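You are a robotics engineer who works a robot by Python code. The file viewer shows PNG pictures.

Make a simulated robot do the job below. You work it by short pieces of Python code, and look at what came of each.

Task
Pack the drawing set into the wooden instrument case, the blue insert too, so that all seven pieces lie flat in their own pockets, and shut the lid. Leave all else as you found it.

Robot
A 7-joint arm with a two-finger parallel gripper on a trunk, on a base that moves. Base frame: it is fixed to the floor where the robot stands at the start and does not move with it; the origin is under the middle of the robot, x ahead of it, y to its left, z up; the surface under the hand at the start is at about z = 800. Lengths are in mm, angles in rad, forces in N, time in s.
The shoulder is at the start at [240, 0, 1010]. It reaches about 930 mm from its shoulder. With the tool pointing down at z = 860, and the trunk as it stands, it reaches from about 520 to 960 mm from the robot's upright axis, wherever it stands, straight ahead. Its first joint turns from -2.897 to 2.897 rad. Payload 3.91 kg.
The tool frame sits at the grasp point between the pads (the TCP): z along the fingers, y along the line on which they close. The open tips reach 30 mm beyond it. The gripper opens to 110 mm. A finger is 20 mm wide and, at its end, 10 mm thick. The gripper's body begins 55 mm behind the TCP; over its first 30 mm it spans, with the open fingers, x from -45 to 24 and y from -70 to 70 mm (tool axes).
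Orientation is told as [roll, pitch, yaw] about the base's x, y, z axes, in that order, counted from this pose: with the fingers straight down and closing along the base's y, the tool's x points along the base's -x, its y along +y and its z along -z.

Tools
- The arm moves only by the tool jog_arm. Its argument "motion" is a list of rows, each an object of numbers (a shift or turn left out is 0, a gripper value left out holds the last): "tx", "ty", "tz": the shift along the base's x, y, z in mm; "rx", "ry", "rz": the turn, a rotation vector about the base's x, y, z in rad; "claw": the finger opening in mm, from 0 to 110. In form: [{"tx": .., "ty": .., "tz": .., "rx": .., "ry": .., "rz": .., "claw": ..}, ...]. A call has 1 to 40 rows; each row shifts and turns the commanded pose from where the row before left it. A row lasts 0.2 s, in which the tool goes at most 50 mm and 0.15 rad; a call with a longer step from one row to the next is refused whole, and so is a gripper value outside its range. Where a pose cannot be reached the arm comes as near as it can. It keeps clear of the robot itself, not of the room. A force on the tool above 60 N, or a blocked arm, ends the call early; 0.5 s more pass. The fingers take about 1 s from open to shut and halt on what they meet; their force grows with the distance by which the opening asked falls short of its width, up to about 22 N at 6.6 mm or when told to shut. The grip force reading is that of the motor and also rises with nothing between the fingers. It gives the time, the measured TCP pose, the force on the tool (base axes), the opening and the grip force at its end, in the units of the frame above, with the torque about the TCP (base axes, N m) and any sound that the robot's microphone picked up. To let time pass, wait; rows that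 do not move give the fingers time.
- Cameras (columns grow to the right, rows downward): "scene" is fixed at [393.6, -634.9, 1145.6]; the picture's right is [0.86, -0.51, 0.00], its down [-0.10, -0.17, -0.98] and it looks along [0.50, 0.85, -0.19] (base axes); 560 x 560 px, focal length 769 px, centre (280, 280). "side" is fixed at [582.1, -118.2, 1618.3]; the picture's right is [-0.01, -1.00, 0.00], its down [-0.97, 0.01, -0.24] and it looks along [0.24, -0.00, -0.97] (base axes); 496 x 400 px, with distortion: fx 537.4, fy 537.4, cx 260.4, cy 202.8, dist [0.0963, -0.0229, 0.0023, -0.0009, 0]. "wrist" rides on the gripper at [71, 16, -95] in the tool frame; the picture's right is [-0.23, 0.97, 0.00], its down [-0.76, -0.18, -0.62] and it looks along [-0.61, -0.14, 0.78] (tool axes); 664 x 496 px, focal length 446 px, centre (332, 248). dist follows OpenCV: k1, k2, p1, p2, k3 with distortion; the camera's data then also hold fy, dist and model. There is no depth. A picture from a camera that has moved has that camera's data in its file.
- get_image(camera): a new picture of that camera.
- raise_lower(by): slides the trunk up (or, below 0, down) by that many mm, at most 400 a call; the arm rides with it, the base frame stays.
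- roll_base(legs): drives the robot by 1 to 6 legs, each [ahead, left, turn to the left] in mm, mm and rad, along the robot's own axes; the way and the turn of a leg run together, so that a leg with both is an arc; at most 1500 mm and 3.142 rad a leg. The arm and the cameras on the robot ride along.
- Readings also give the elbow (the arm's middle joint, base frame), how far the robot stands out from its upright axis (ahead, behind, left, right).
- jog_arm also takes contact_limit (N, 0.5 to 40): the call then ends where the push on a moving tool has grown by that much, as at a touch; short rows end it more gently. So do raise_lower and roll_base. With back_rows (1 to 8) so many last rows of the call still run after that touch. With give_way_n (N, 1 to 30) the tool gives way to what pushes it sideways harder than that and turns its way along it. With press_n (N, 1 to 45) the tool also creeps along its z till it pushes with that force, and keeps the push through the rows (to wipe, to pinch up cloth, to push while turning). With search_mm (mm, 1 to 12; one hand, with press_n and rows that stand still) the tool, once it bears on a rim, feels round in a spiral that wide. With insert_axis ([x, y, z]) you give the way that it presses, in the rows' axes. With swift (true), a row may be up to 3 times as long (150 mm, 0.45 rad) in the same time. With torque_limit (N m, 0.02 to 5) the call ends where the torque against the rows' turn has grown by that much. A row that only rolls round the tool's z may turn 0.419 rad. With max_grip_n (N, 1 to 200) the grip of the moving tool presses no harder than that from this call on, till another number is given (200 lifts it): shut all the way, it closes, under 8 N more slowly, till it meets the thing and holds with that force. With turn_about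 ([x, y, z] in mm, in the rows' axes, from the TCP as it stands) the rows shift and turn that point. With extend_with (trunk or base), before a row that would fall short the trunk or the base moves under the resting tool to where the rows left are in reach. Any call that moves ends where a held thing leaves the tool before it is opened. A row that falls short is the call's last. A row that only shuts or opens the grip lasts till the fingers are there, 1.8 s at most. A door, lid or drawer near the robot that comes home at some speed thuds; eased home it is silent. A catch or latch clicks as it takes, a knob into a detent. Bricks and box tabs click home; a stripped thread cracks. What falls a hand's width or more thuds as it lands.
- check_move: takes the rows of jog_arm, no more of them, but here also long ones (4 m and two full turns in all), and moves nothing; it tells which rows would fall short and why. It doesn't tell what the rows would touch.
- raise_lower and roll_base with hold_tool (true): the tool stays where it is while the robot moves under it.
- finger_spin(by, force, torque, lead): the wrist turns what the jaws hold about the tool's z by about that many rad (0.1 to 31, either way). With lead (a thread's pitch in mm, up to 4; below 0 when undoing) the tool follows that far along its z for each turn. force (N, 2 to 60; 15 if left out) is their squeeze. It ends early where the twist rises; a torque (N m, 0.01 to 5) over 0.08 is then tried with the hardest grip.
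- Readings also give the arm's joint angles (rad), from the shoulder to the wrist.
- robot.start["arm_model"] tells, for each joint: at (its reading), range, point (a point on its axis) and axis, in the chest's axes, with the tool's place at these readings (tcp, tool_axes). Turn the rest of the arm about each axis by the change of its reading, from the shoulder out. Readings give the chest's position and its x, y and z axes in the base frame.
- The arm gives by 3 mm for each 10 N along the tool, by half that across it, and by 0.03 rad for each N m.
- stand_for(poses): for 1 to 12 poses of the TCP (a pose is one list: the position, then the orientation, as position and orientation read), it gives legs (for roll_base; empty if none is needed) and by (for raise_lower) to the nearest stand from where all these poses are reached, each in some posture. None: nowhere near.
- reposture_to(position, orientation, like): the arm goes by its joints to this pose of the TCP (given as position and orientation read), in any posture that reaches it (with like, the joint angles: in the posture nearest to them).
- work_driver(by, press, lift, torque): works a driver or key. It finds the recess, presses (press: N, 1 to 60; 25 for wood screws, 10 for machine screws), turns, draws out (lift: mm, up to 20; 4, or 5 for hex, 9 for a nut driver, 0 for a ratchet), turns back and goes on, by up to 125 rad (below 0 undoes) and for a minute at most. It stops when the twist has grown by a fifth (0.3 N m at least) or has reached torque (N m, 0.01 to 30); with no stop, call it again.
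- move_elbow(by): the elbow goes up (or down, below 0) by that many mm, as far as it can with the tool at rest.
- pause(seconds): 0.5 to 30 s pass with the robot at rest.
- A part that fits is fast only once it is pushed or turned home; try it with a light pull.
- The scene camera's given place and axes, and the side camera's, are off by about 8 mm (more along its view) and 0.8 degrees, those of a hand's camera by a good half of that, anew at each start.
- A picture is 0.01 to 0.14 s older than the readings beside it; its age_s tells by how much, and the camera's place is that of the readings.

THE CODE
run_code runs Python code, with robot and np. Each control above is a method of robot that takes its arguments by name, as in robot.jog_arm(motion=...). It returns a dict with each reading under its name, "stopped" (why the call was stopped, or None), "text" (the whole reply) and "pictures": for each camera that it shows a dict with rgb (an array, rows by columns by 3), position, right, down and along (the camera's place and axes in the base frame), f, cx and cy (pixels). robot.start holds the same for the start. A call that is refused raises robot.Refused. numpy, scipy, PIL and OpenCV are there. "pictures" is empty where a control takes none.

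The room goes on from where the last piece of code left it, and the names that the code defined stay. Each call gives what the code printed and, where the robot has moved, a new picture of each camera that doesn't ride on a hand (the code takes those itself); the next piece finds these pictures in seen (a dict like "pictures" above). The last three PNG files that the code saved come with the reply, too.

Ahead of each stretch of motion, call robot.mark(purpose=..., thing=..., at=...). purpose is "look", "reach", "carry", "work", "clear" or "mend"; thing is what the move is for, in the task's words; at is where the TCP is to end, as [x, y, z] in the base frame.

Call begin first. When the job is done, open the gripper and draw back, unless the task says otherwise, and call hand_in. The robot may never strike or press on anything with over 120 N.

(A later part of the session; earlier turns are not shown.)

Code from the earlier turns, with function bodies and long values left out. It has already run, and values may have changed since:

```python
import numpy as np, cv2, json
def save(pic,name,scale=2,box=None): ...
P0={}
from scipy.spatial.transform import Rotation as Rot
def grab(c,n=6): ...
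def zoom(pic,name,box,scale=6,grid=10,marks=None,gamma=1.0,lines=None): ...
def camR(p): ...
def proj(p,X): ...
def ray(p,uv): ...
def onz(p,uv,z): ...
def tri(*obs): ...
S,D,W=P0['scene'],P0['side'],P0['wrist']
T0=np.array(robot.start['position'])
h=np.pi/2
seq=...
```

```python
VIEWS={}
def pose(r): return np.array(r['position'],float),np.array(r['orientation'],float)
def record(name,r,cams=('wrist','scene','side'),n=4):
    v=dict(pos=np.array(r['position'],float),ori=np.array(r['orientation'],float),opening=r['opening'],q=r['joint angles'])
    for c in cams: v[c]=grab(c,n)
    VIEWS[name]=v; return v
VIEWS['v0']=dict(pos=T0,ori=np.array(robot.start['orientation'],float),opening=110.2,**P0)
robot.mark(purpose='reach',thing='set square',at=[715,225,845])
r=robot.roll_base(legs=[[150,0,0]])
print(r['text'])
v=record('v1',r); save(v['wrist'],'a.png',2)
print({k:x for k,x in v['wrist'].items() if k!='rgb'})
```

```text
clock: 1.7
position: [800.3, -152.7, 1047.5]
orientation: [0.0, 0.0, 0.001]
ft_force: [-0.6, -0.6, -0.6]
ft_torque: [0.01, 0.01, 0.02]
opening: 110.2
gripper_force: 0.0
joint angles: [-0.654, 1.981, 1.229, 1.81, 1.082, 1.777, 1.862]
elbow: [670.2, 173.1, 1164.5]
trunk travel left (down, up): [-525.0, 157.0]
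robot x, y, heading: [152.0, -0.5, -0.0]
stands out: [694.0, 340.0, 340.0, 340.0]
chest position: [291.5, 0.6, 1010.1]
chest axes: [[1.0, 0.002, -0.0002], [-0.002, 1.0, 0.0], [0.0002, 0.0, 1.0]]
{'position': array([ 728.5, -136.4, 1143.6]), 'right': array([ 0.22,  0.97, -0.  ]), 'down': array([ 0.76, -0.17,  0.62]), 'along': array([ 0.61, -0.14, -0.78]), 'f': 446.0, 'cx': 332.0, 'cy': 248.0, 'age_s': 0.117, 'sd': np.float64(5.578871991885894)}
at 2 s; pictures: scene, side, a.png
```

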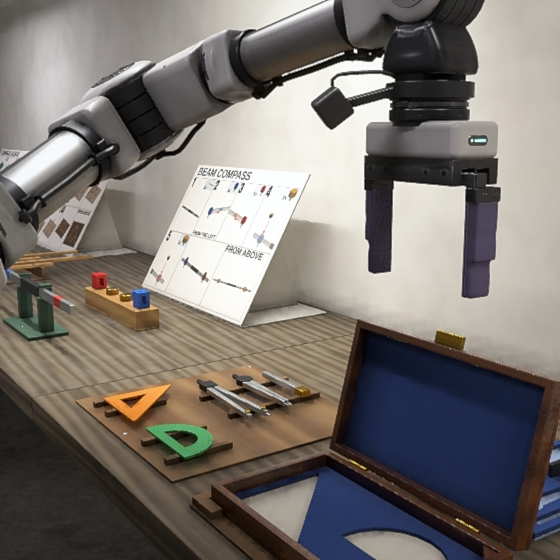

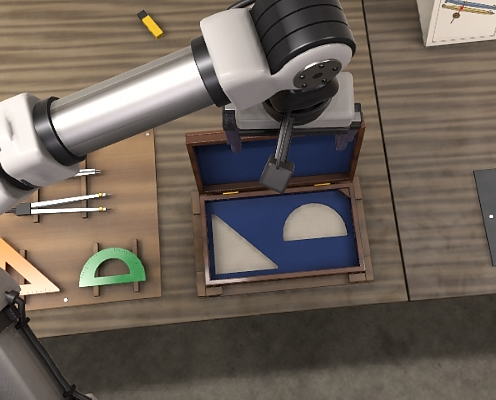

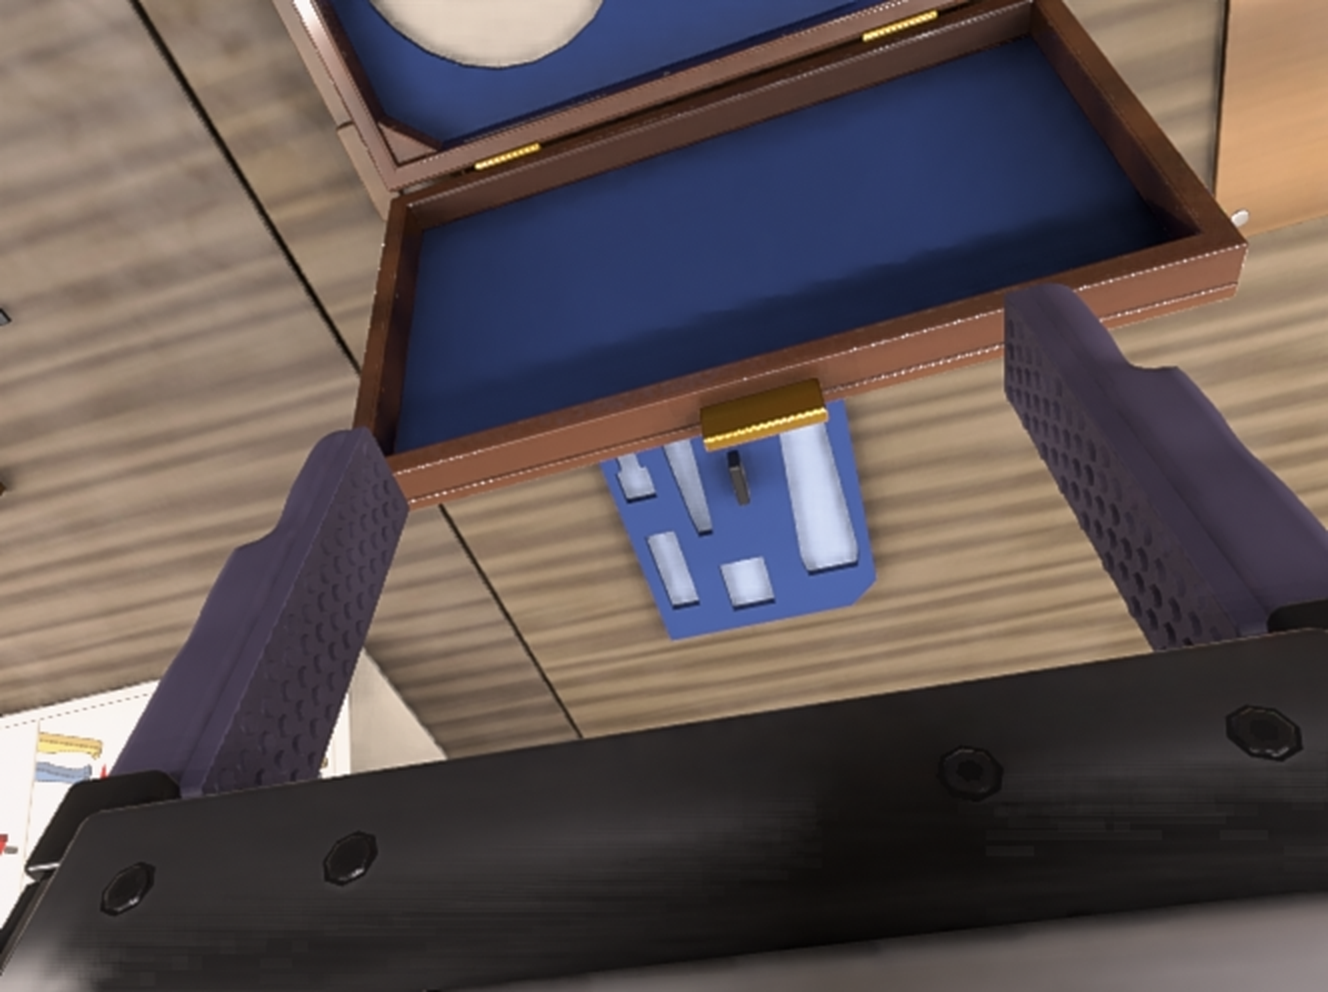

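```python
v=record('v1',r); print(v['wrist']['sd'],v['wrist']['position'],v['wrist']['along'])
R0=np.diag([-1.,1,-1])
def Rof(ori): return Rot.from_euler('xyz',ori).as_matrix()@R0
CMD=dict(p=np.array([800.2,-152.6,1049.0]),R=Rot.from_euler('xyz',[0,0,0.001]),claw=110.)
def path_rows(wps,vmax=45,wmax=0.14,ease=True,start=None):
    """wps: list of (pos, ori(rpy) or yaw in deg or None, claw or None)"""
    st=start or CMD
    P=[st['p'].copy()];Rs=[st['R']];C=[st['claw']]
    for w in wps:
        P.append(np.array(w[0],float))
        o=w[1] if len(w)>1 else None
        Rs.append(Rs[-1] if o is None else (o if isinstance(o,Rot) else (Rot.from_euler('z',o,degrees=True) if np.isscalar(o) else Rot.from_euler('xyz',o,degrees=True))))
        C.append(C[-1] if len(w)<3 or w[2] is None else float(w[2]))
    cost=[max(np.linalg.norm(P[i+1]-P[i])/vmax,(Rs[i+1]*Rs[i].inv()).magnitude()/wmax,1e-6) for i in range(len(wps))]
    cum=np.r_[0,np.cumsum(cost)];tot=cum[-1]
    n=int(np.ceil(tot-1e-6))
    if ease and tot>1.5:
        n=int(np.ceil(tot+1.0)); w=np.ones(n); w[0]=w[-1]=0.5
    else: n=max(n,1); w=np.ones(n)
    s=np.cumsum(w)/w.sum()*tot
    rows=[];pp=P[0];rr=Rs[0]
    for x in s:
        i=min(np.searchsorted(cum,x-1e-9)-1,len(wps)-1); i=max(i,0); f=(x-cum[i])/cost[i]
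        p=P[i]+f*(P[i+1]-P[i]); R=Rot.from_rotvec(f*(Rs[i+1]*Rs[i].inv()).as_rotvec())*Rs[i]
        d=p-pp; rv=(R*rr.inv()).as_rotvec(); pp,rr=p,R
        row=dict(tx=float(d[0]),ty=float(d[1]),tz=float(d[2]),rx=float(rv[0]),ry=float(rv[1]),rz=float(rv[2]))
        if C[i+1]!=st['claw'] or C[i]!=st['claw']: row['claw']=C[i+1]
        rows.append(row)
    return rows,dict(p=P[-1],R=Rs[-1],claw=C[-1])
LOG=[]
def show(r):
    print('t',r['clock'],'pos',r['position'],'cmd',CMD['p'],'ori',r['orientation'],'cmd',np.round(CMD['R'].as_euler('xyz'),3).tolist(),'F',r['ft_force'],'T',r['ft_torque'],'open',r['opening'],'gf',r['gripper_force'],'stop',r['stopped'])
    print('  q',r['joint angles'],'elbow',r['elbow'],'chest',r['chest position'],[ (k,r[k]) for k in r if 'sound' in k or 'heard' in k])
def go(wps,vmax=45,wmax=0.14,ease=True,tail=0,**kw):
    rows,end=path_rows(wps,vmax,wmax,ease)
    rows+= [dict(tx=0.)]*tail
    r=robot.jog_arm(motion=rows,**kw)
    CMD.update(end)
    if r['stopped']: print('STOPPED',r['text'])
    LOG.append((CMD['p'].copy(),np.array(r['position']),r['stopped'])); show(r); return r
_rec=record
def record(name,r,cams=('wrist','scene','side'),n=4):
    v=dict(pos=np.array(r['position'],float),ori=np.array(r['orientation'],float),opening=r['opening'],q=r['joint angles'],cmd=CMD['p'].copy(),cmdR=CMD['R'])
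    robot.get_image(camera='wrist')
    for c in cams: v[c]=grab(c,n)
    VIEWS[name]=v; print(name,'sd',[round(v[c]['sd'],1) for c in cams],'campos',v['wrist']['position'] if 'wrist' in v else ''); return v
r=go([((735,20,1000),25,26)])
print(r['text'])
v=record('v2',r); save(v['wrist'],'a.png',2)
```

```text
1.8117927924018995 [ 728.5 -136.4 1143.6] [ 0.61 -0.14 -0.78]
t 3.5 pos [736.3, 20.7, 1001.0] cmd [ 735.   20. 1000.] ori [-0.002, 0.0, 0.437] cmd [0.0, 0.0, 0.436] F [-0.3, 0.2, -0.4] T [-0.02, 0.02, 0.0] open 25.9 gf 0.0 stop None
  q [-1.225, 1.854, 1.129, 2.178, 1.08, 1.749, 1.642] elbow [539.0, 312.7, 1124.7] chest [291.0, 1.5, 1010.5] []
clock: 3.5
position: [736.3, 20.7, 1001.0]
orientation: [-0.002, 0.0, 0.437]
ft_force: [-0.3, 0.2, -0.4]
ft_torque: [-0.02, 0.02, 0.0]
opening: 25.9
gripper_force: 0.0
joint angles: [-1.225, 1.854, 1.129, 2.178, 1.08, 1.749, 1.642]
elbow: [539.0, 312.7, 1124.7]
joints allow a turn about the tool's z of: [1.396, -0.873]
trunk travel left (down, up): [-525.0, 157.0]
robot x, y, heading: [150.2, -0.3, 0.003]
stands out: [633.0, 340.0, 379.0, 340.0]
chest position: [291.0, 1.5, 1010.5]
chest axes: [[1.0, 0.002, 0.0], [-0.002, 1.0, 0.0], [0.0, 0.0, 1.0]]
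v2 sd [np.float64(3.6), np.float64(0.6), np.float64(0.6)] campos [ 663.1    4.7 1095.4]
at 4 s; pictures: scene, side, a.png
```

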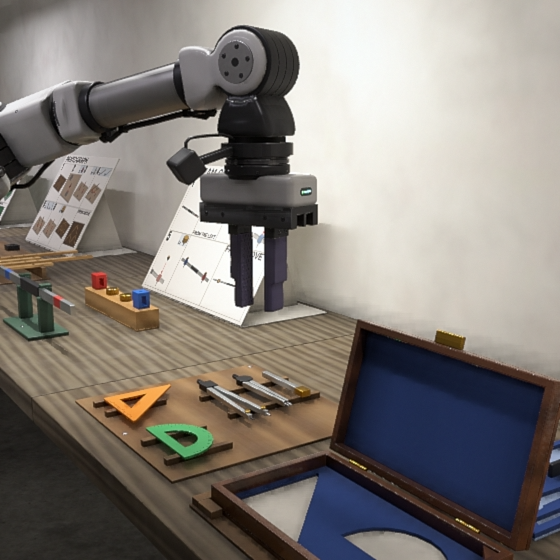

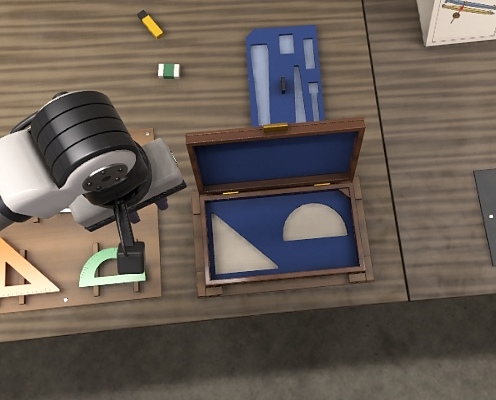

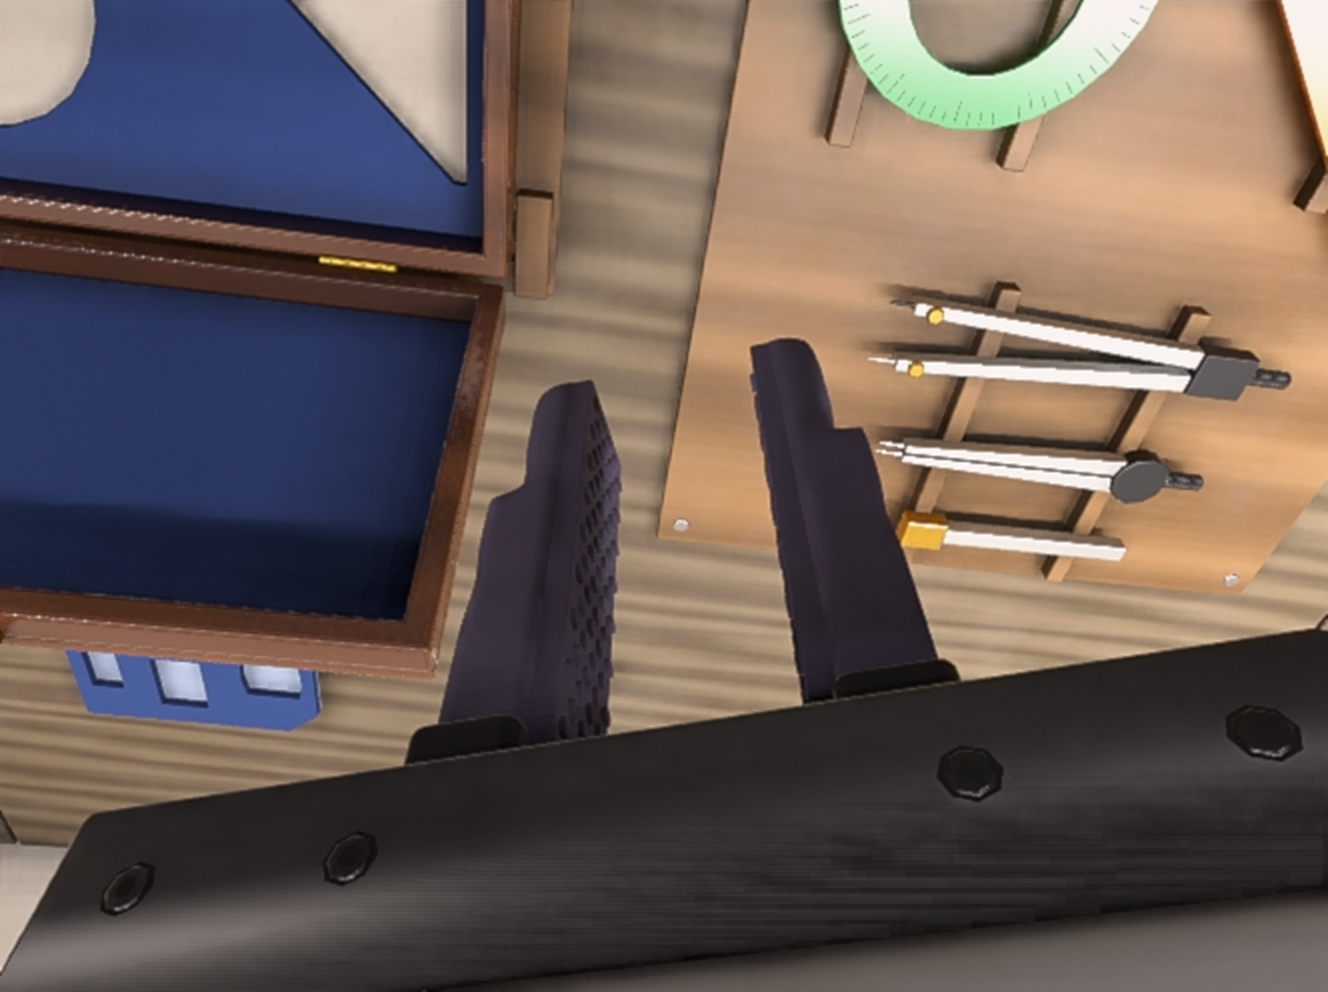

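```python
v=record('v2',r)
print(robot.check_move(motion=[dict(rz=2.6)])['text'])
W2=VIEWS['v2']['wrist'];W1=VIEWS['v1']['wrist'];D2=VIEWS['v2']['side'];D1=VIEWS['v1']['side']
zoom(W2,'a.png',(130,60,360,380),4,gamma=0.7)
zoom(W2,'b.png',(400,40,664,310),5,gamma=1)
zoom(D2,'c.png',(180,115,385,305),6,gamma=0.7)
```

```text
v2 sd [np.float64(2.6), np.float64(0.6), np.float64(0.6)] campos [ 663.1    4.7 1095.4]
every row is in reach
at 4 s; pictures: scene, side, a.png, b.png, c.png
```

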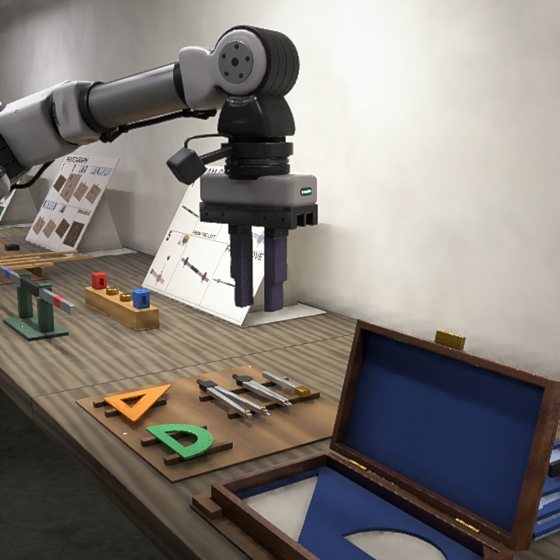

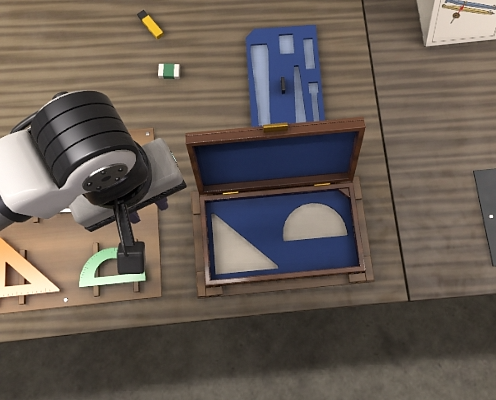

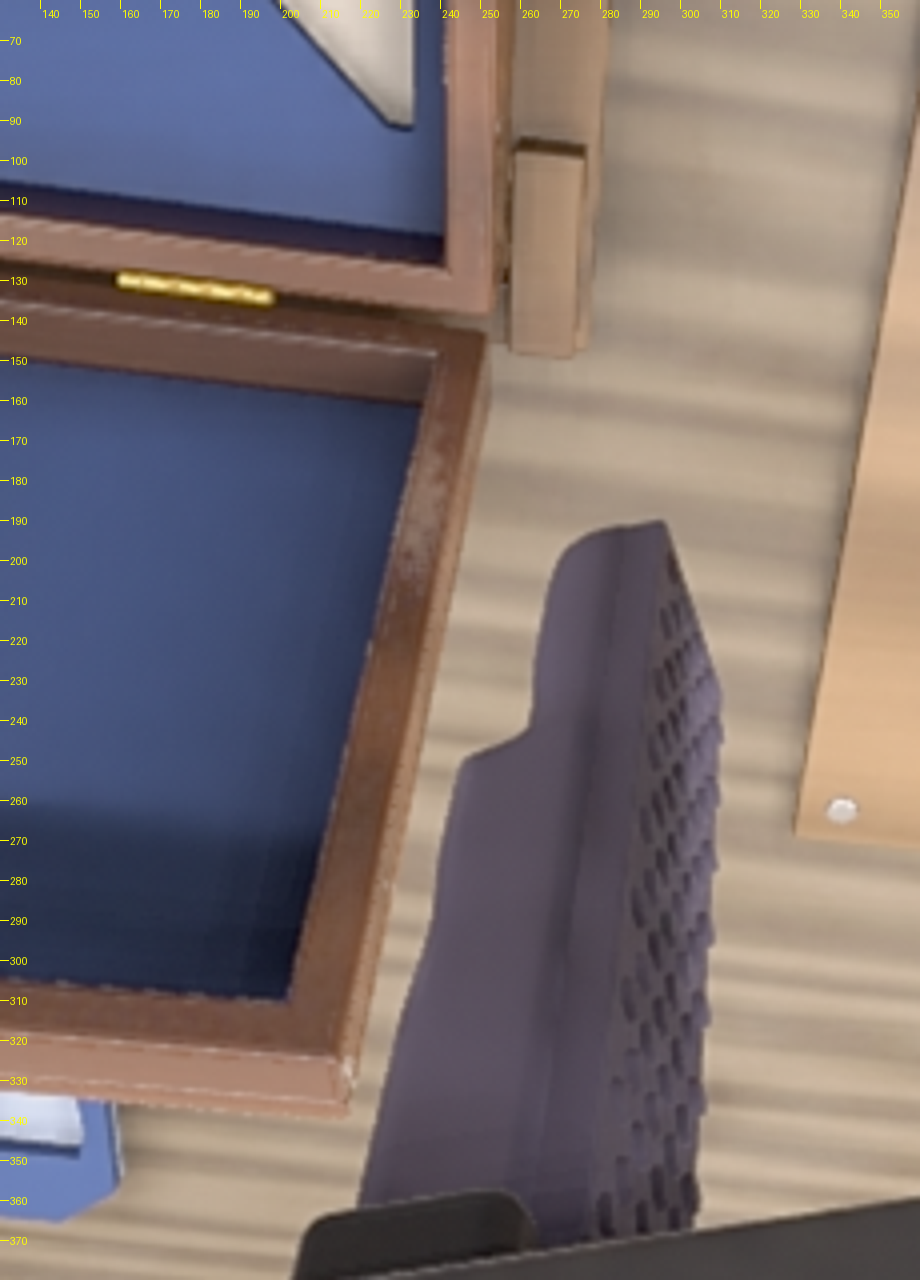

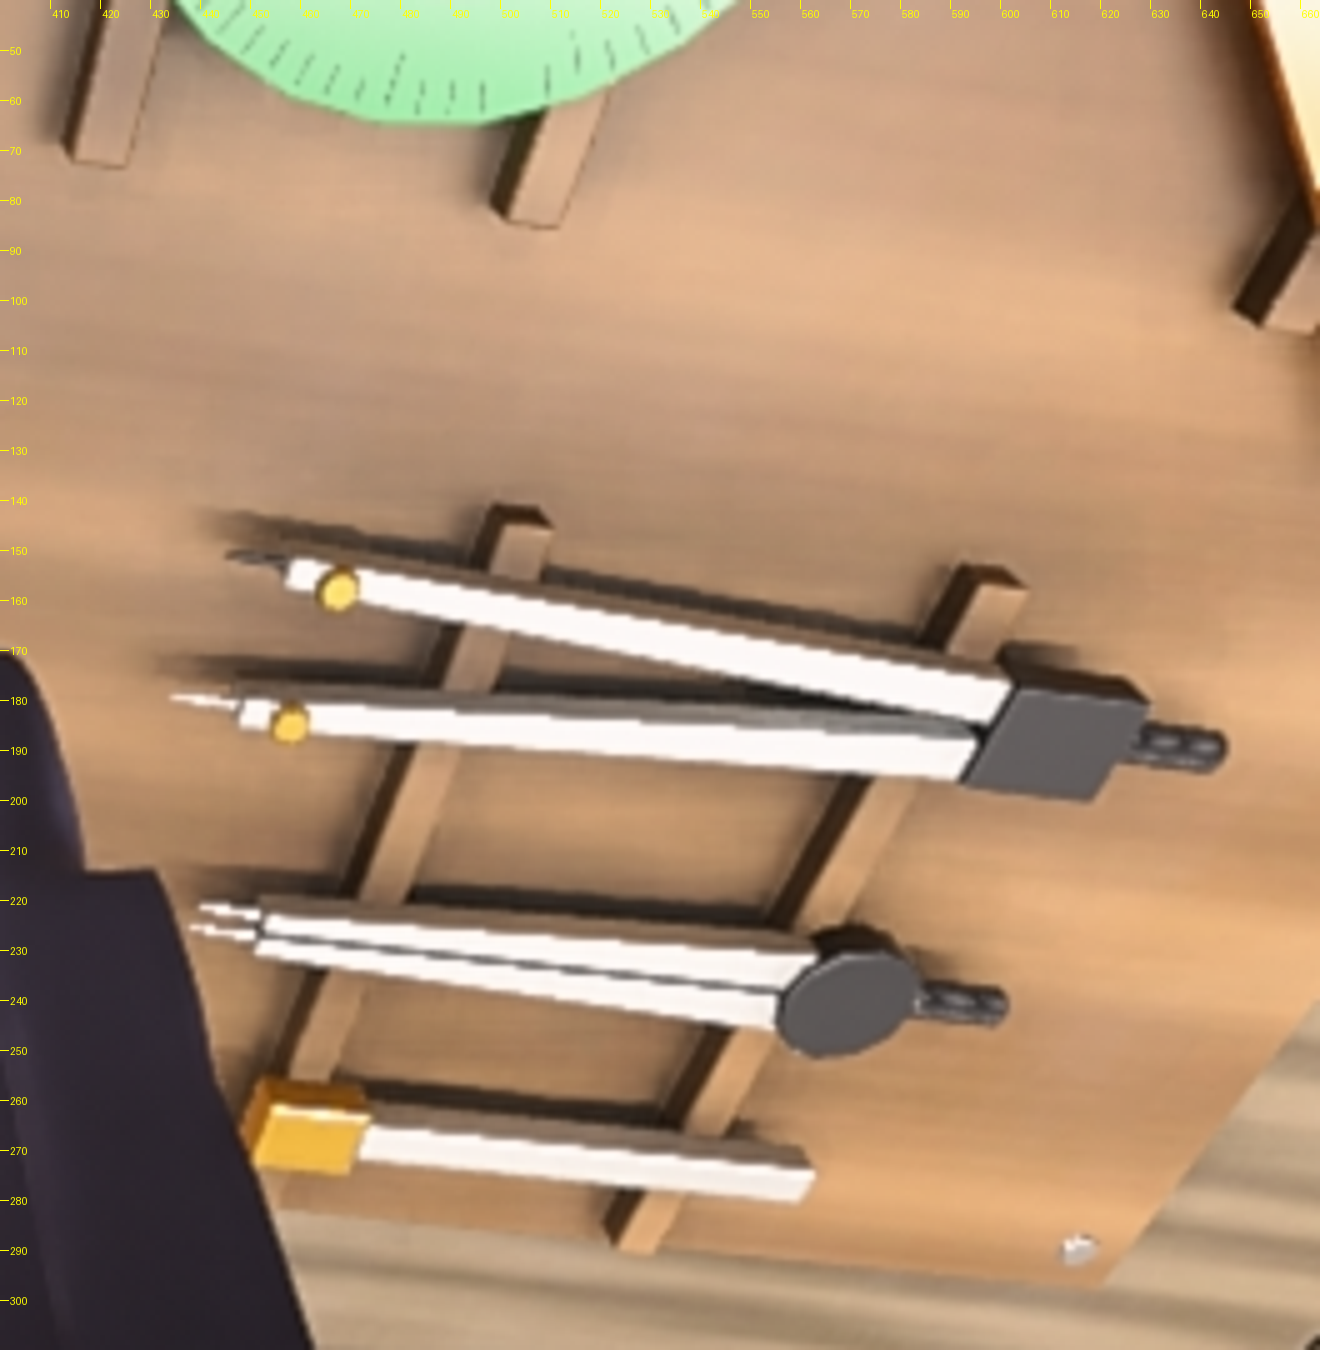

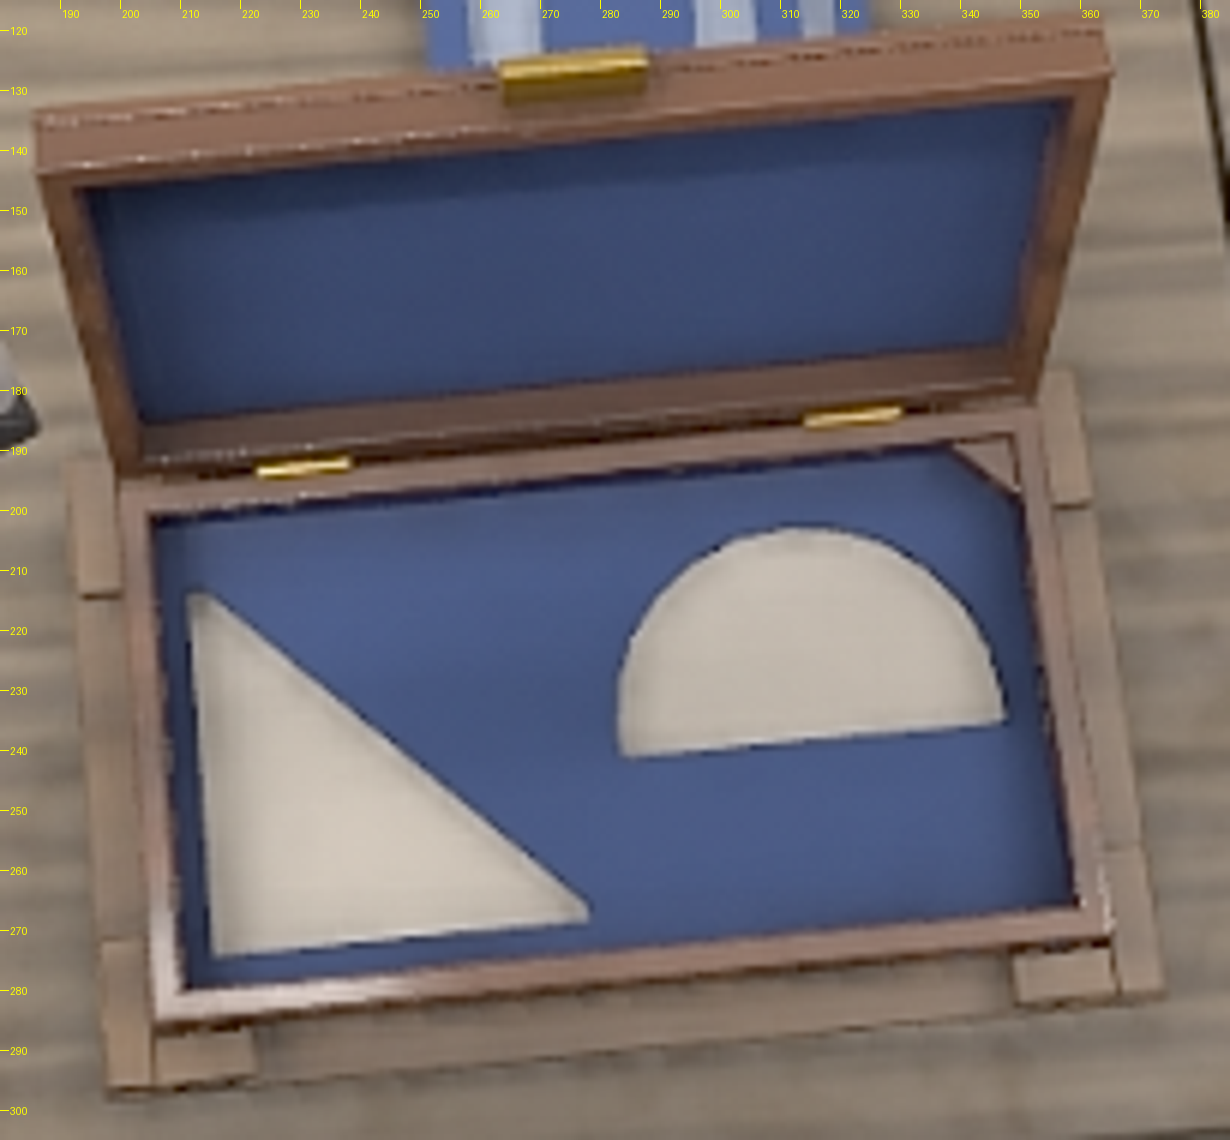

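```python
zoom(W1,'a.png',(290,170,450,330),7,gamma=0.8)
zoom(W1,'b.png',(160,0,640,130),3,gamma=0.7,grid=20)
zoom(D1,'c.png',(0,185,170,315),7,gamma=1)
```

```text
at 4 s; pictures: a.png, b.png, c.png
```

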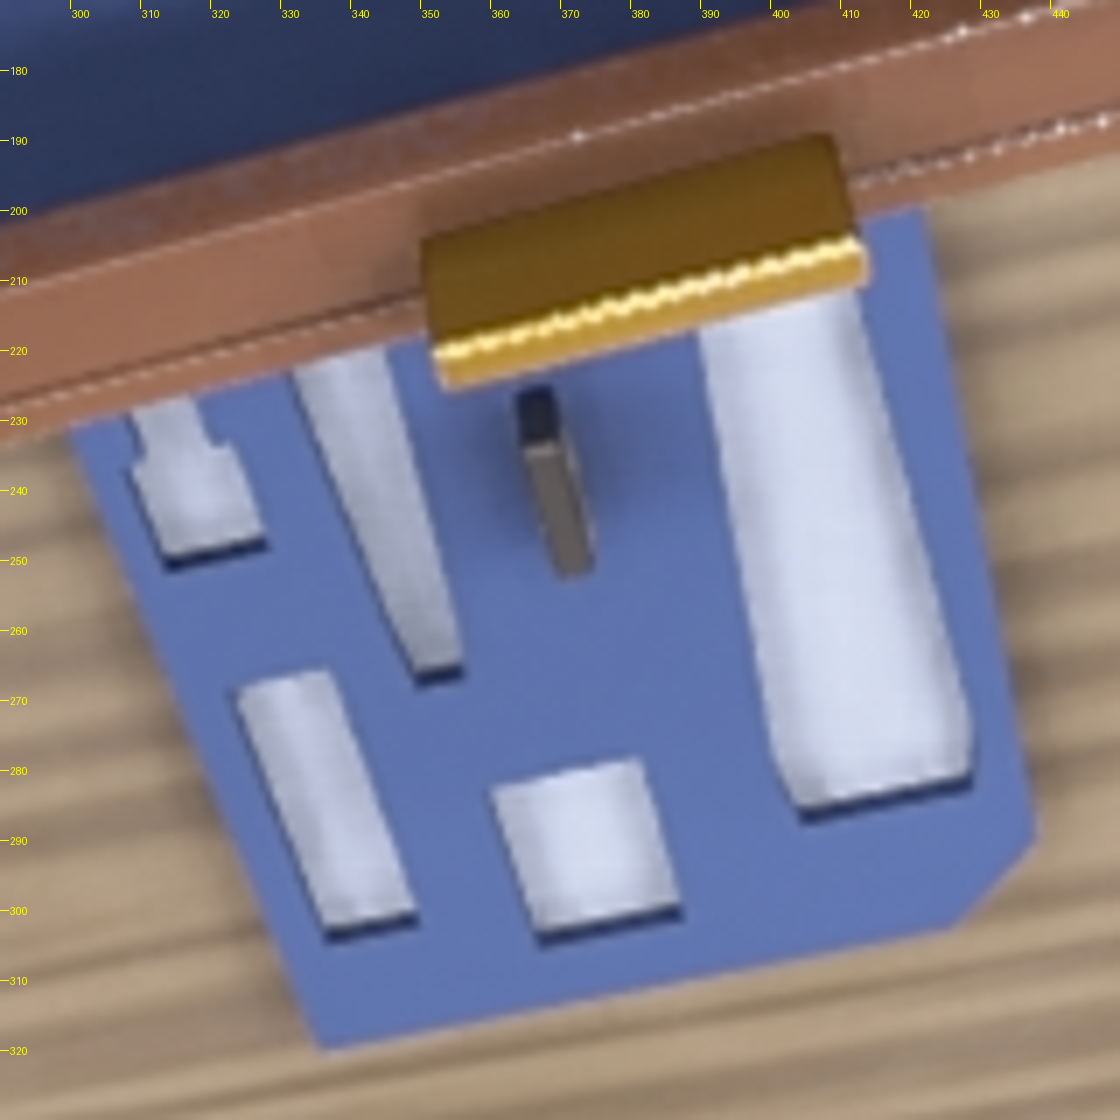

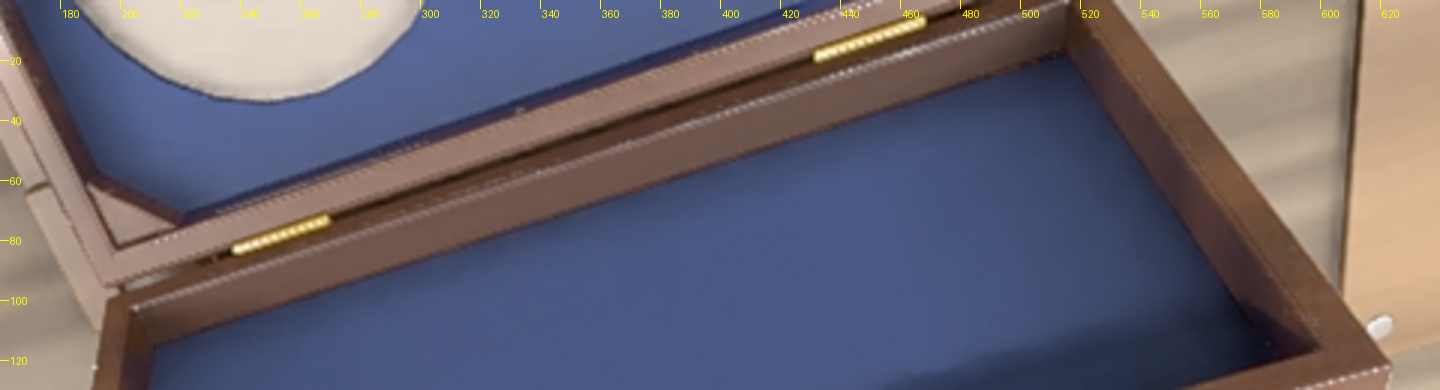

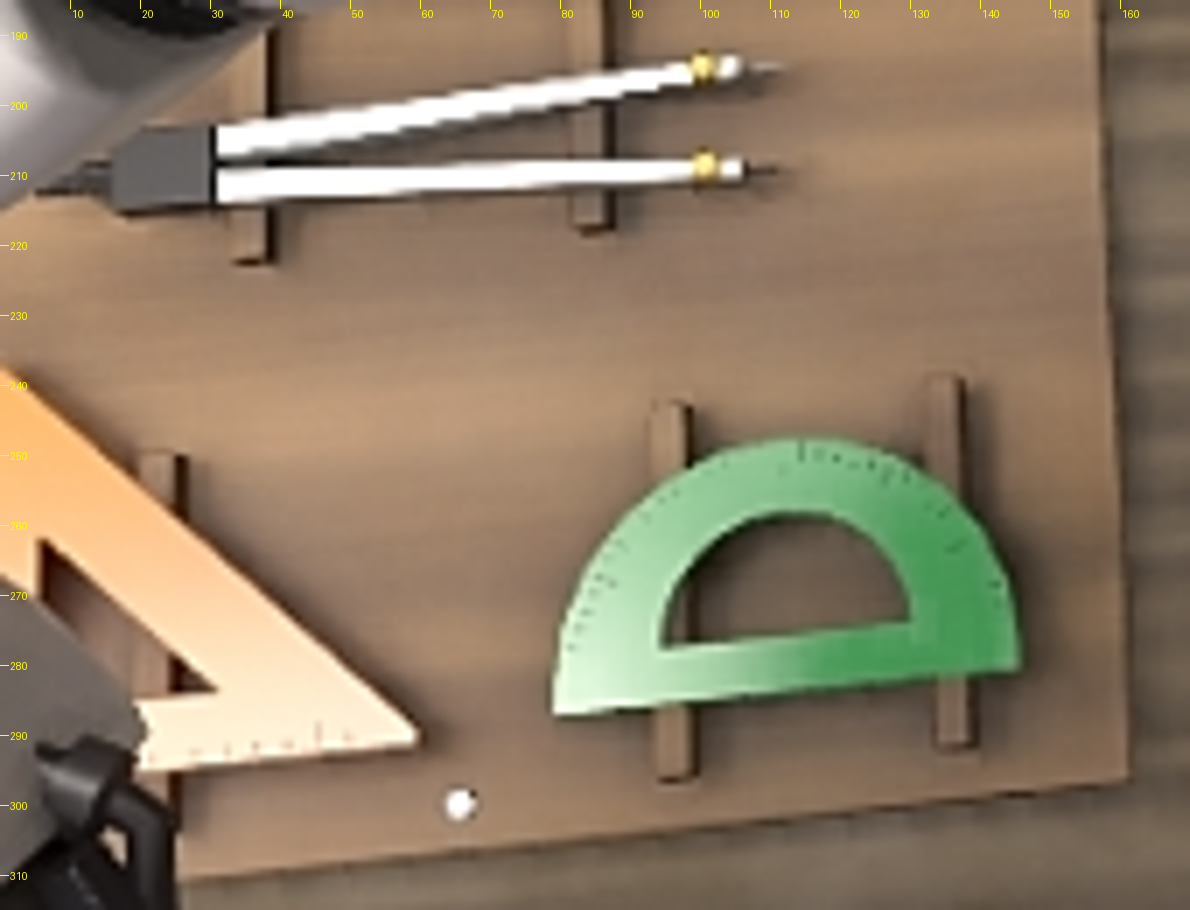

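```python
from scipy.optimize import least_squares
OBS={
'hingeL':dict(S=(358,465.0),v0=(463.5,201.5),D=(230.5,192.7),v1=(450,12.7),v2=(179,132)),
'hingeR':dict(S=(467.5,525.5),v0=(310.5,240.5),D=(322,184.4),v1=(253.7,78)),
'cOutFL':dict(S=(211.5,485),v0=(508.5,17.5),D=(205.8,284.7)),
'cInFL':dict(S=(222.5,485.3),v0=(498.5,32.5),D=(210.3,280)),
'cInFR':dict(v0=(206,125.7),D=(360,266)),
'cInBL':dict(S=(326,454.5),v2=(241,126.7),D=(204.5,200)),
'lidIBL':dict(S=(335.3,444),v2=(239,148.3)),
'lidIBR':dict(S=(510.5,538),v0=(271,257.7),v1=(204,102.5)),
'lidITL':dict(S=(360.5,328.3),v1=(599.5,116.5),v2=(201.5,310),D=(191.8,146.3)),
'lidITR':dict(S=(544.5,388),D=(359.3,131)),
'lidOTL':dict(S=(357.5,319.5),v1=(623,122),v2=(216.5,324.5),D=(186,143.7)),
'pinBR':dict(D=(147.5,133.7),v1=(620,108.7),v2=(340.5,262.7)),
'pinBL':dict(S=(249.5,366.7),v2=(615.5,289.8)),
'pinF':dict(S=(124.8,433.3),D=(65.7,299.8)),
'brassA':dict(S=(247.5,410.3),D=(100.5,208.3),v2=(467.7,158.3)),
'brassB':dict(S=(263,406.8),D=(100.3,194.3),v2=(458,185)),
'divhead':dict(S=(244.5,378.5),D=(29.5,176.8),v2=(569.5,240.7)),
'pL':dict(S=(146,428),D=(79,287.2)),'pR':dict(S=(185,457.5),D=(145.7,280.5)),
'phL':dict(S=(164,431.8),D=(94.3,277.7)),'phR':dict(S=(185.5,447.5),D=(130,273.7)),
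'thx':dict(S=(146,393.7),D=(5.5,261.5)),'th0':dict(S=(120,399.3),D=(5,286.3)),'thy':dict(S=(131.3,407.7),D=(31.5,283.7)),
'ppL':dict(S=(341,535),v0=(356.7,136.5),D=(283.5,241.3)),'ppR':dict(v0=(247.3,168.7),D=(347.7,234.8)),
'pt0':dict(v0=(482.8,45.3),D=(215.3,274.5)),
'insC':dict(D=(316,25),v1=(335.7,320.3),v2=(43,355.5)),
'erFL':dict(D=(278.7,34.3),v1=(387.5,301),v2=(104,353.5)),'erFR':dict(D=(292.7,33.3),v1=(366.5,305.3),v2=(81,351.5)),
'cham':dict(D=(254,29),v1=(426,302.5),v2=(145,365.3)),
}
FING=[((10,-55.1),(183,214)),((-10,-55.1),(204,253)),((10,55.1),(502,145.5)),((-10,55.1),(502,194)),((10,-12.95),(296,190)),((-10,-12.95),(310.5,233)),((10,12.95),(375.5,173.5))]
# nominal wrist camera in the tool frame
WC_p=np.array([71.,16,-95]); WC_R=np.mean([camR(VIEWS[k]['wrist'])@Rof(VIEWS[k]['ori']) for k in ['v0','v1','v2']],0)
U,_,Vt=np.linalg.svd(WC_R);WC_R=U@Vt;print(WC_R)
def mk(base,pos,M):
    p={k:base[k] for k in ('f','cx','cy','dist','rgb') if k in base}; p.update(position=pos,right=M[0],down=M[1],along=M[2]); return p
def adj(base,d): return mk(base,base['position']+d[:3],camR(base)@Rot.from_rotvec(d[3:]).as_matrix().T)
def toolpose0(v):
    Rt=Rof(v['ori']); Rc=camR(v['wrist']).T@WC_R
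    Rm=Rot.from_matrix([Rt,Rc]).mean().as_matrix()
    return (v['pos']+v['wrist']['position']-Rm@WC_p)/2,Rm
def wcam(base,tp,tR,dw):
    M=WC_R@Rot.from_rotvec(dw[3:6]).as_matrix().T
    return mk(base,tp+tR@(WC_p+dw[:3]),M@tR.T)
for k,v in VIEWS.items():
    print(k,v['pos'],v['wrist']['position']-Rof(v['ori'])@WC_p,v.get('cmd'),Rot.from_matrix(camR(v['wrist']).T@WC_R@Rof(v['ori']).T).as_rotvec()*1000)
CAL={}
def bundle(verbose=True):
    vs=sorted({k for o in OBS.values() for k in o if k not in 'SD'}); names=list(OBS)
    base={k:toolpose0(VIEWS[k]) for k in vs}
    def unpack(x):
        C=dict(S=adj(S,x[0:6]),D=adj(D,x[6:12])); dw=x[12:18]; TP={}
        for i,k in enumerate(vs):
            d=x[20+6*i:26+6*i]; TP[k]=(base[k][0]+d[:3],Rot.from_rotvec(d[3:]).as_matrix()@base[k][1])
            C[k]=wcam(VIEWS[k]['wrist'],*TP[k],dw)
        return C,dw,TP,x[20+6*len(vs):].reshape(-1,3)
    byc={c:([i for i,n in enumerate(names) if c in OBS[n]],np.array([OBS[n][c] for n in names if c in OBS[n]],float)) for c in ['S','D']+vs}
    def res(x):
        C,dw,TP,X=unpack(x); o=[]
        for c,(ii,uv) in byc.items(): o.append(((proj(C[c],X[ii])-uv)/0.5).ravel())
        cw=wcam(W,np.zeros(3),np.eye(3),dw)
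        o.append(((proj(cw,[(f[0][0]*(1+x[19]/10),f[0][1],30+x[18]) for f in FING])-np.array([f[1] for f in FING]))/1.0).ravel())
        o+= [x[0:3]/12,x[3:6]/0.015,x[6:9]/12,x[9:12]/0.015,dw[:3]/8,dw[3:]/0.01,x[18:20]/0.5]
        d=x[20:20+6*len(vs)].reshape(-1,6); o+=[(d[:,:3]/0.6).ravel(),(d[:,3:]/0.001).ravel()]
        return np.concatenate(o)
    x=np.zeros(20+6*len(vs)+3*len(names))
    if 'x' in CAL: x[:20]=CAL['x'][:20]
    C=unpack(x)[0]
    x[20+6*len(vs):]=np.concatenate([tri(*[(C[c],uv) for c,uv in OBS[n].items()])[0] for n in names])
    s=least_squares(res,x,loss='soft_l1',x_scale='jac'); x=s.x
    C,dw,TP,X=unpack(x); cov=np.linalg.inv(s.jac.T@s.jac); sd=np.sqrt(np.diag(cov))
    CAL.update(x=x,C=C,dw=dw,TP=TP,X=dict(zip(names,X)))
    print('cost',s.cost,'S',x[:3],np.degrees(x[3:6]),'D',x[6:9],np.degrees(x[9:12]));print('W',dw[:3],np.degrees(dw[3:]),'sd',sd[12:15],np.degrees(sd[15:18]),'fing',x[18:20])
    for i,k in enumerate(vs): print(k,x[20+6*i:23+6*i],x[23+6*i:26+6*i]*1000)
    cw=wcam(W,np.zeros(3),np.eye(3),dw); print('fingres',(proj(cw,[(f[0][0]*(1+x[19]/10),f[0][1],30+x[18]) for f in FING])-np.array([f[1] for f in FING])).ravel())
    if verbose:
        for j,n in enumerate(names): print(n,X[j],sd[20+6*len(vs)+3*j:][:3],{c:np.round(proj(C[c],X[j])-uv,1).tolist() for c,uv in OBS[n].items()})
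bundle()
```

```text
[[-0.23  0.97  0.  ]
 [-0.76 -0.18 -0.62]
 [-0.61 -0.14  0.78]]
v0 [ 649.3 -153.9 1049.4] [ 647.1 -154.2 1048.9] None [-0.71 -2.36 -1.65]
v1 [ 800.3 -152.7 1047.5] [ 799.52 -152.33 1048.6 ] None [-0.86  1.42 -0.64]
v2 [ 736.3   20.7 1001. ] [ 734.28   20.08 1000.43] [ 735.   20. 1000.] [1.03 1.52 2.3 ]
cost 22.152163039609384 S [-10.43  -6.11   1.45] [0.16 0.77 0.49] D [ 7.03 -0.87 -2.24] [ 0.35  0.32 -0.6 ]
W [11.88 -0.42 -6.91] [-0.55  0.27  0.26] sd [0.73 0.73 0.77] [0.21 0.27 0.19] fing [ 0.02 -0.71]
v0 [-0.31  0.16 -0.15] [ 0.13  0.32 -0.07]
v1 [-0.06  0.15  0.44] [-0.11  0.11  0.02]
v2 [ 0.42 -0.33 -0.22] [ 0.08 -0.38  0.26]
fingres [-0.39 -0.48 -0.23  0.29  0.12  0.76  0.1   0.81  1.36 -0.64  0.89 -0.8  -3.23  0.09]
hingeL [793.35 -72.89 823.16] [1.3  0.91 1.77] {'S': [-0.1, -0.4], 'v0': [0.0, -0.2], 'D': [-0.1, 0.1], 'v1': [-0.5, 0.2], 'v2': [0.3, -0.1]}
hingeR [ 803.63 -212.84  822.36] [1.39 1.09 1.86] {'S': [0.2, -0.1], 'v0': [-0.0, -0.2], 'D': [-0.0, -0.0], 'v1': [0.0, -0.1]}
cOutFL [654.44 -35.73 822.  ] [1.09 0.92 2.16] {'S': [0.1, 0.0], 'v0': [0.0, 0.1], 'D': [-0.1, 1.0]}
cInFL [662.24 -42.46 822.51] [1.08 0.9  2.11] {'S': [-0.1, 0.0], 'v0': [0.0, 0.1], 'D': [-0.0, 0.1]}
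cInFR [ 678.38 -262.84  820.62] [1.49 1.6  3.77] {'v0': [0.1, 0.0], 'D': [0.1, 0.1]}
cInBL [782.38 -33.52 821.26] [1.31 0.92 1.83] {'S': [0.1, -0.0], 'v2': [0.1, 0.1], 'D': [0.1, 0.6]}
lidIBL [793.9  -32.7  829.53] [1.32 0.93 1.8 ] {'S': [-0.1, 0.1], 'v2': [-0.0, 0.1]}
lidIBR [ 810.33 -252.6   828.46] [1.44 1.23 1.86] {'S': [-0.1, 0.1], 'v0': [0.0, 0.1], 'v1': [-0.1, 0.1]}
lidITL [825.93 -30.45 945.79] [1.08 0.7  1.34] {'S': [0.0, -0.1], 'v1': [-0.0, -0.0], 'v2': [0.1, 0.0], 'D': [0.4, -0.1]}
lidITR [ 841.89 -250.52  945.15] [1.48 1.26 1.72] {'S': [0.1, -0.0], 'D': [-0.1, 0.2]}
lidOTL [828.19 -22.27 951.78] [1.17 0.84 1.45] {'S': [0.1, 0.9], 'v1': [0.5, 0.0], 'v2': [-0.9, -0.3], 'D': [-0.7, -0.5]}
pinBR [900.04  60.16 800.92] [2.12 1.45 2.32] {'D': [-0.1, -0.2], 'v1': [0.1, -0.0], 'v2': [-0.1, -0.1]}
pinBL [880.25 318.13 801.5 ] [3.52 4.73 4.05] {'S': [0.4, -0.1], 'v2': [0.1, -0.2]}
pinF [641.02 171.65 802.2 ] [1.56 1.93 2.59] {'S': [0.3, 0.0], 'D': [-0.1, 0.4]}
brassA [774.68 123.23 818.73] [1.57 1.48 2.26] {'S': [-0.2, 0.1], 'D': [0.1, 0.0], 'v2': [0.0, 0.1]}
brassB [796.51 124.86 818.19] [1.67 1.53 2.29] {'S': [-0.0, 0.1], 'D': [0.0, 0.1], 'v2': [-0.0, 0.1]}
divhead [827.12 232.55 817.35] [2.16 2.5  2.8 ] {'S': [-0.3, -0.0], 'D': [-0.1, -0.1], 'v2': [-0.2, -0.0]}
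pL [658.65 150.07 812.38] [1.46 1.78 2.44] {'S': [-0.2, 0.0], 'D': [0.1, -0.2]}
pR [665.43  53.68 812.13] [1.29 1.37 2.22] {'S': [-0.1, 0.0], 'D': [0.1, -0.2]}
phL [671.9  128.78 812.41] [1.46 1.68 2.36] {'S': [-0.2, 0.0], 'D': [0.1, -0.3]}
phR [676.02  77.15 811.96] [1.34 1.45 2.24] {'S': [-0.1, 0.0], 'D': [0.0, -0.1]}
thx [699.07 258.36 812.58] [1.81 2.46 2.79] {'S': [0.2, -0.0], 'D': [-0.1, 0.2]}
th0 [663.34 255.28 812.95] [1.72 2.41 2.79] {'S': [-0.1, -0.0], 'D': [0.0, -0.1]}
thy [665.4  218.07 813.42] [1.62 2.16 2.64] {'S': [0.1, -0.0], 'D': [-0.0, 0.1]}
ppL [ 719.52 -151.75  808.85] [1.23 0.93 1.99] {'S': [0.0, -0.0], 'v0': [-0.1, -0.1], 'D': [-0.1, -0.2]}
ppR [ 727.98 -249.61  805.58] [1.77 1.48 3.63] {'v0': [-0.2, -0.0], 'D': [-0.3, -0.1]}
pt0 [672.22 -49.43 808.8 ] [1.78 1.49 5.16] {'v0': [0.2, -0.2], 'D': [0.6, -0.4]}
insC [1083.62 -216.98  804.19] [3.47 1.77 2.85] {'D': [-0.2, -0.0], 'v1': [-0.5, -0.2], 'v2': [0.1, 0.3]}
erFL [1068.63 -154.99  803.22] [3.25 1.6  2.68] {'D': [0.1, 0.2], 'v1': [-0.1, 0.1], 'v2': [0.1, 0.1]}
erFR [1070.38 -178.37  802.72] [3.28 1.63 2.71] {'D': [0.1, 0.1], 'v1': [0.1, 0.1], 'v2': [-0.0, -0.1]}
cham [1079.58 -114.08  803.92] [3.28 1.63 2.66] {'D': [0.1, -0.2], 'v1': [0.1, -0.3], 'v2': [-0.1, 0.1]}
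at 4 s; pictures: none, as the robot has not moved
```

```python
C=CAL['C']
for n,uv in dict(ra=(104,398.7),tipx=(171,384.3),tipy=(133.5,420.7)).items(): print(n,onz(C['S'],uv,812.8))
print(onz(C['D'],[(0,237.3),(60,289.5),(60,291),(20,295)],812.8))
print('pocket',onz(C['v0'],[(482.8,45.3),(358,84.5),(358.8,89),(489,158.5),(494,157.5)],809))
a,b=onz(C['D'],[(0,237.3),(60,289.5)],812.8)
u=(a-b)/np.linalg.norm(a-b); n=np.array([-u[1],u[0],0]); X=CAL['X']
print(np.degrees(np.arctan2(u[1],u[0])),[(X[k]-a)@n for k in ['thx','thy','th0']],[(X[k]-a)@u for k in ['thx','thy','th0']])
g=a+u*((X['th0']-a)@u)+n*((X['thx']-a)@n)/2;print(g)
```

```text
ra [647.05 268.5  812.8 ]
tipx [739.85 275.04 812.8 ]
tipy [653.81 177.74 812.8 ]
[[735.57 269.49 812.8 ]
 [655.91 177.   812.8 ]
 [653.75 176.84 812.8 ]
 [649.99 233.07 812.8 ]]
pocket [[ 672.24  -49.59  809.  ]
 [ 678.69 -142.47  809.  ]
 [ 682.15 -142.54  809.  ]
 [ 765.04  -46.86  809.  ]
 [ 765.08  -42.73  809.  ]]
49.261490493410484 [np.float64(20.389956787117182), np.float64(19.60602142141513), np.float64(45.460655915202366)] [np.float64(-32.26242605938191), np.float64(-84.7613401041138), np.float64(-57.908240471185074)]
[690.06 232.27 812.8 ]
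at 4 s; pictures: none, as the robot has not moved
```

```python
robot.mark(purpose='reach',thing='set square',at=[690,232,841])
r=go([((692,222,915),47,26),((690,232,885),49,26)],tail=1)
v=record('v3',r); v=record('v3',r); save(v['wrist'],'a.png',2)
```

```text
t 5.3 pos [688.7, 231.8, 884.6] cmd [690. 232. 885.] ori [-0.002, 0.002, 0.853] cmd [0.0, 0.0, 0.855] F [0.1, 0.9, 0.3] T [-0.02, -0.02, -0.02] open 25.9 gf 0.1 stop None
  q [-1.778, 1.674, 1.381, 2.215, 1.374, 1.656, 1.834] elbow [350.5, 356.6, 1050.9] chest [292.2, -0.1, 1007.9] []
v3 sd [np.float64(6.9), np.float64(0.6), np.float64(0.6)] campos [628.9 187.1 980.1]
v3 sd [np.float64(4.0), np.float64(0.6), np.float64(0.6)] campos [628.9 187.1 980.1]
at 5 s; pictures: scene, side, a.png
```

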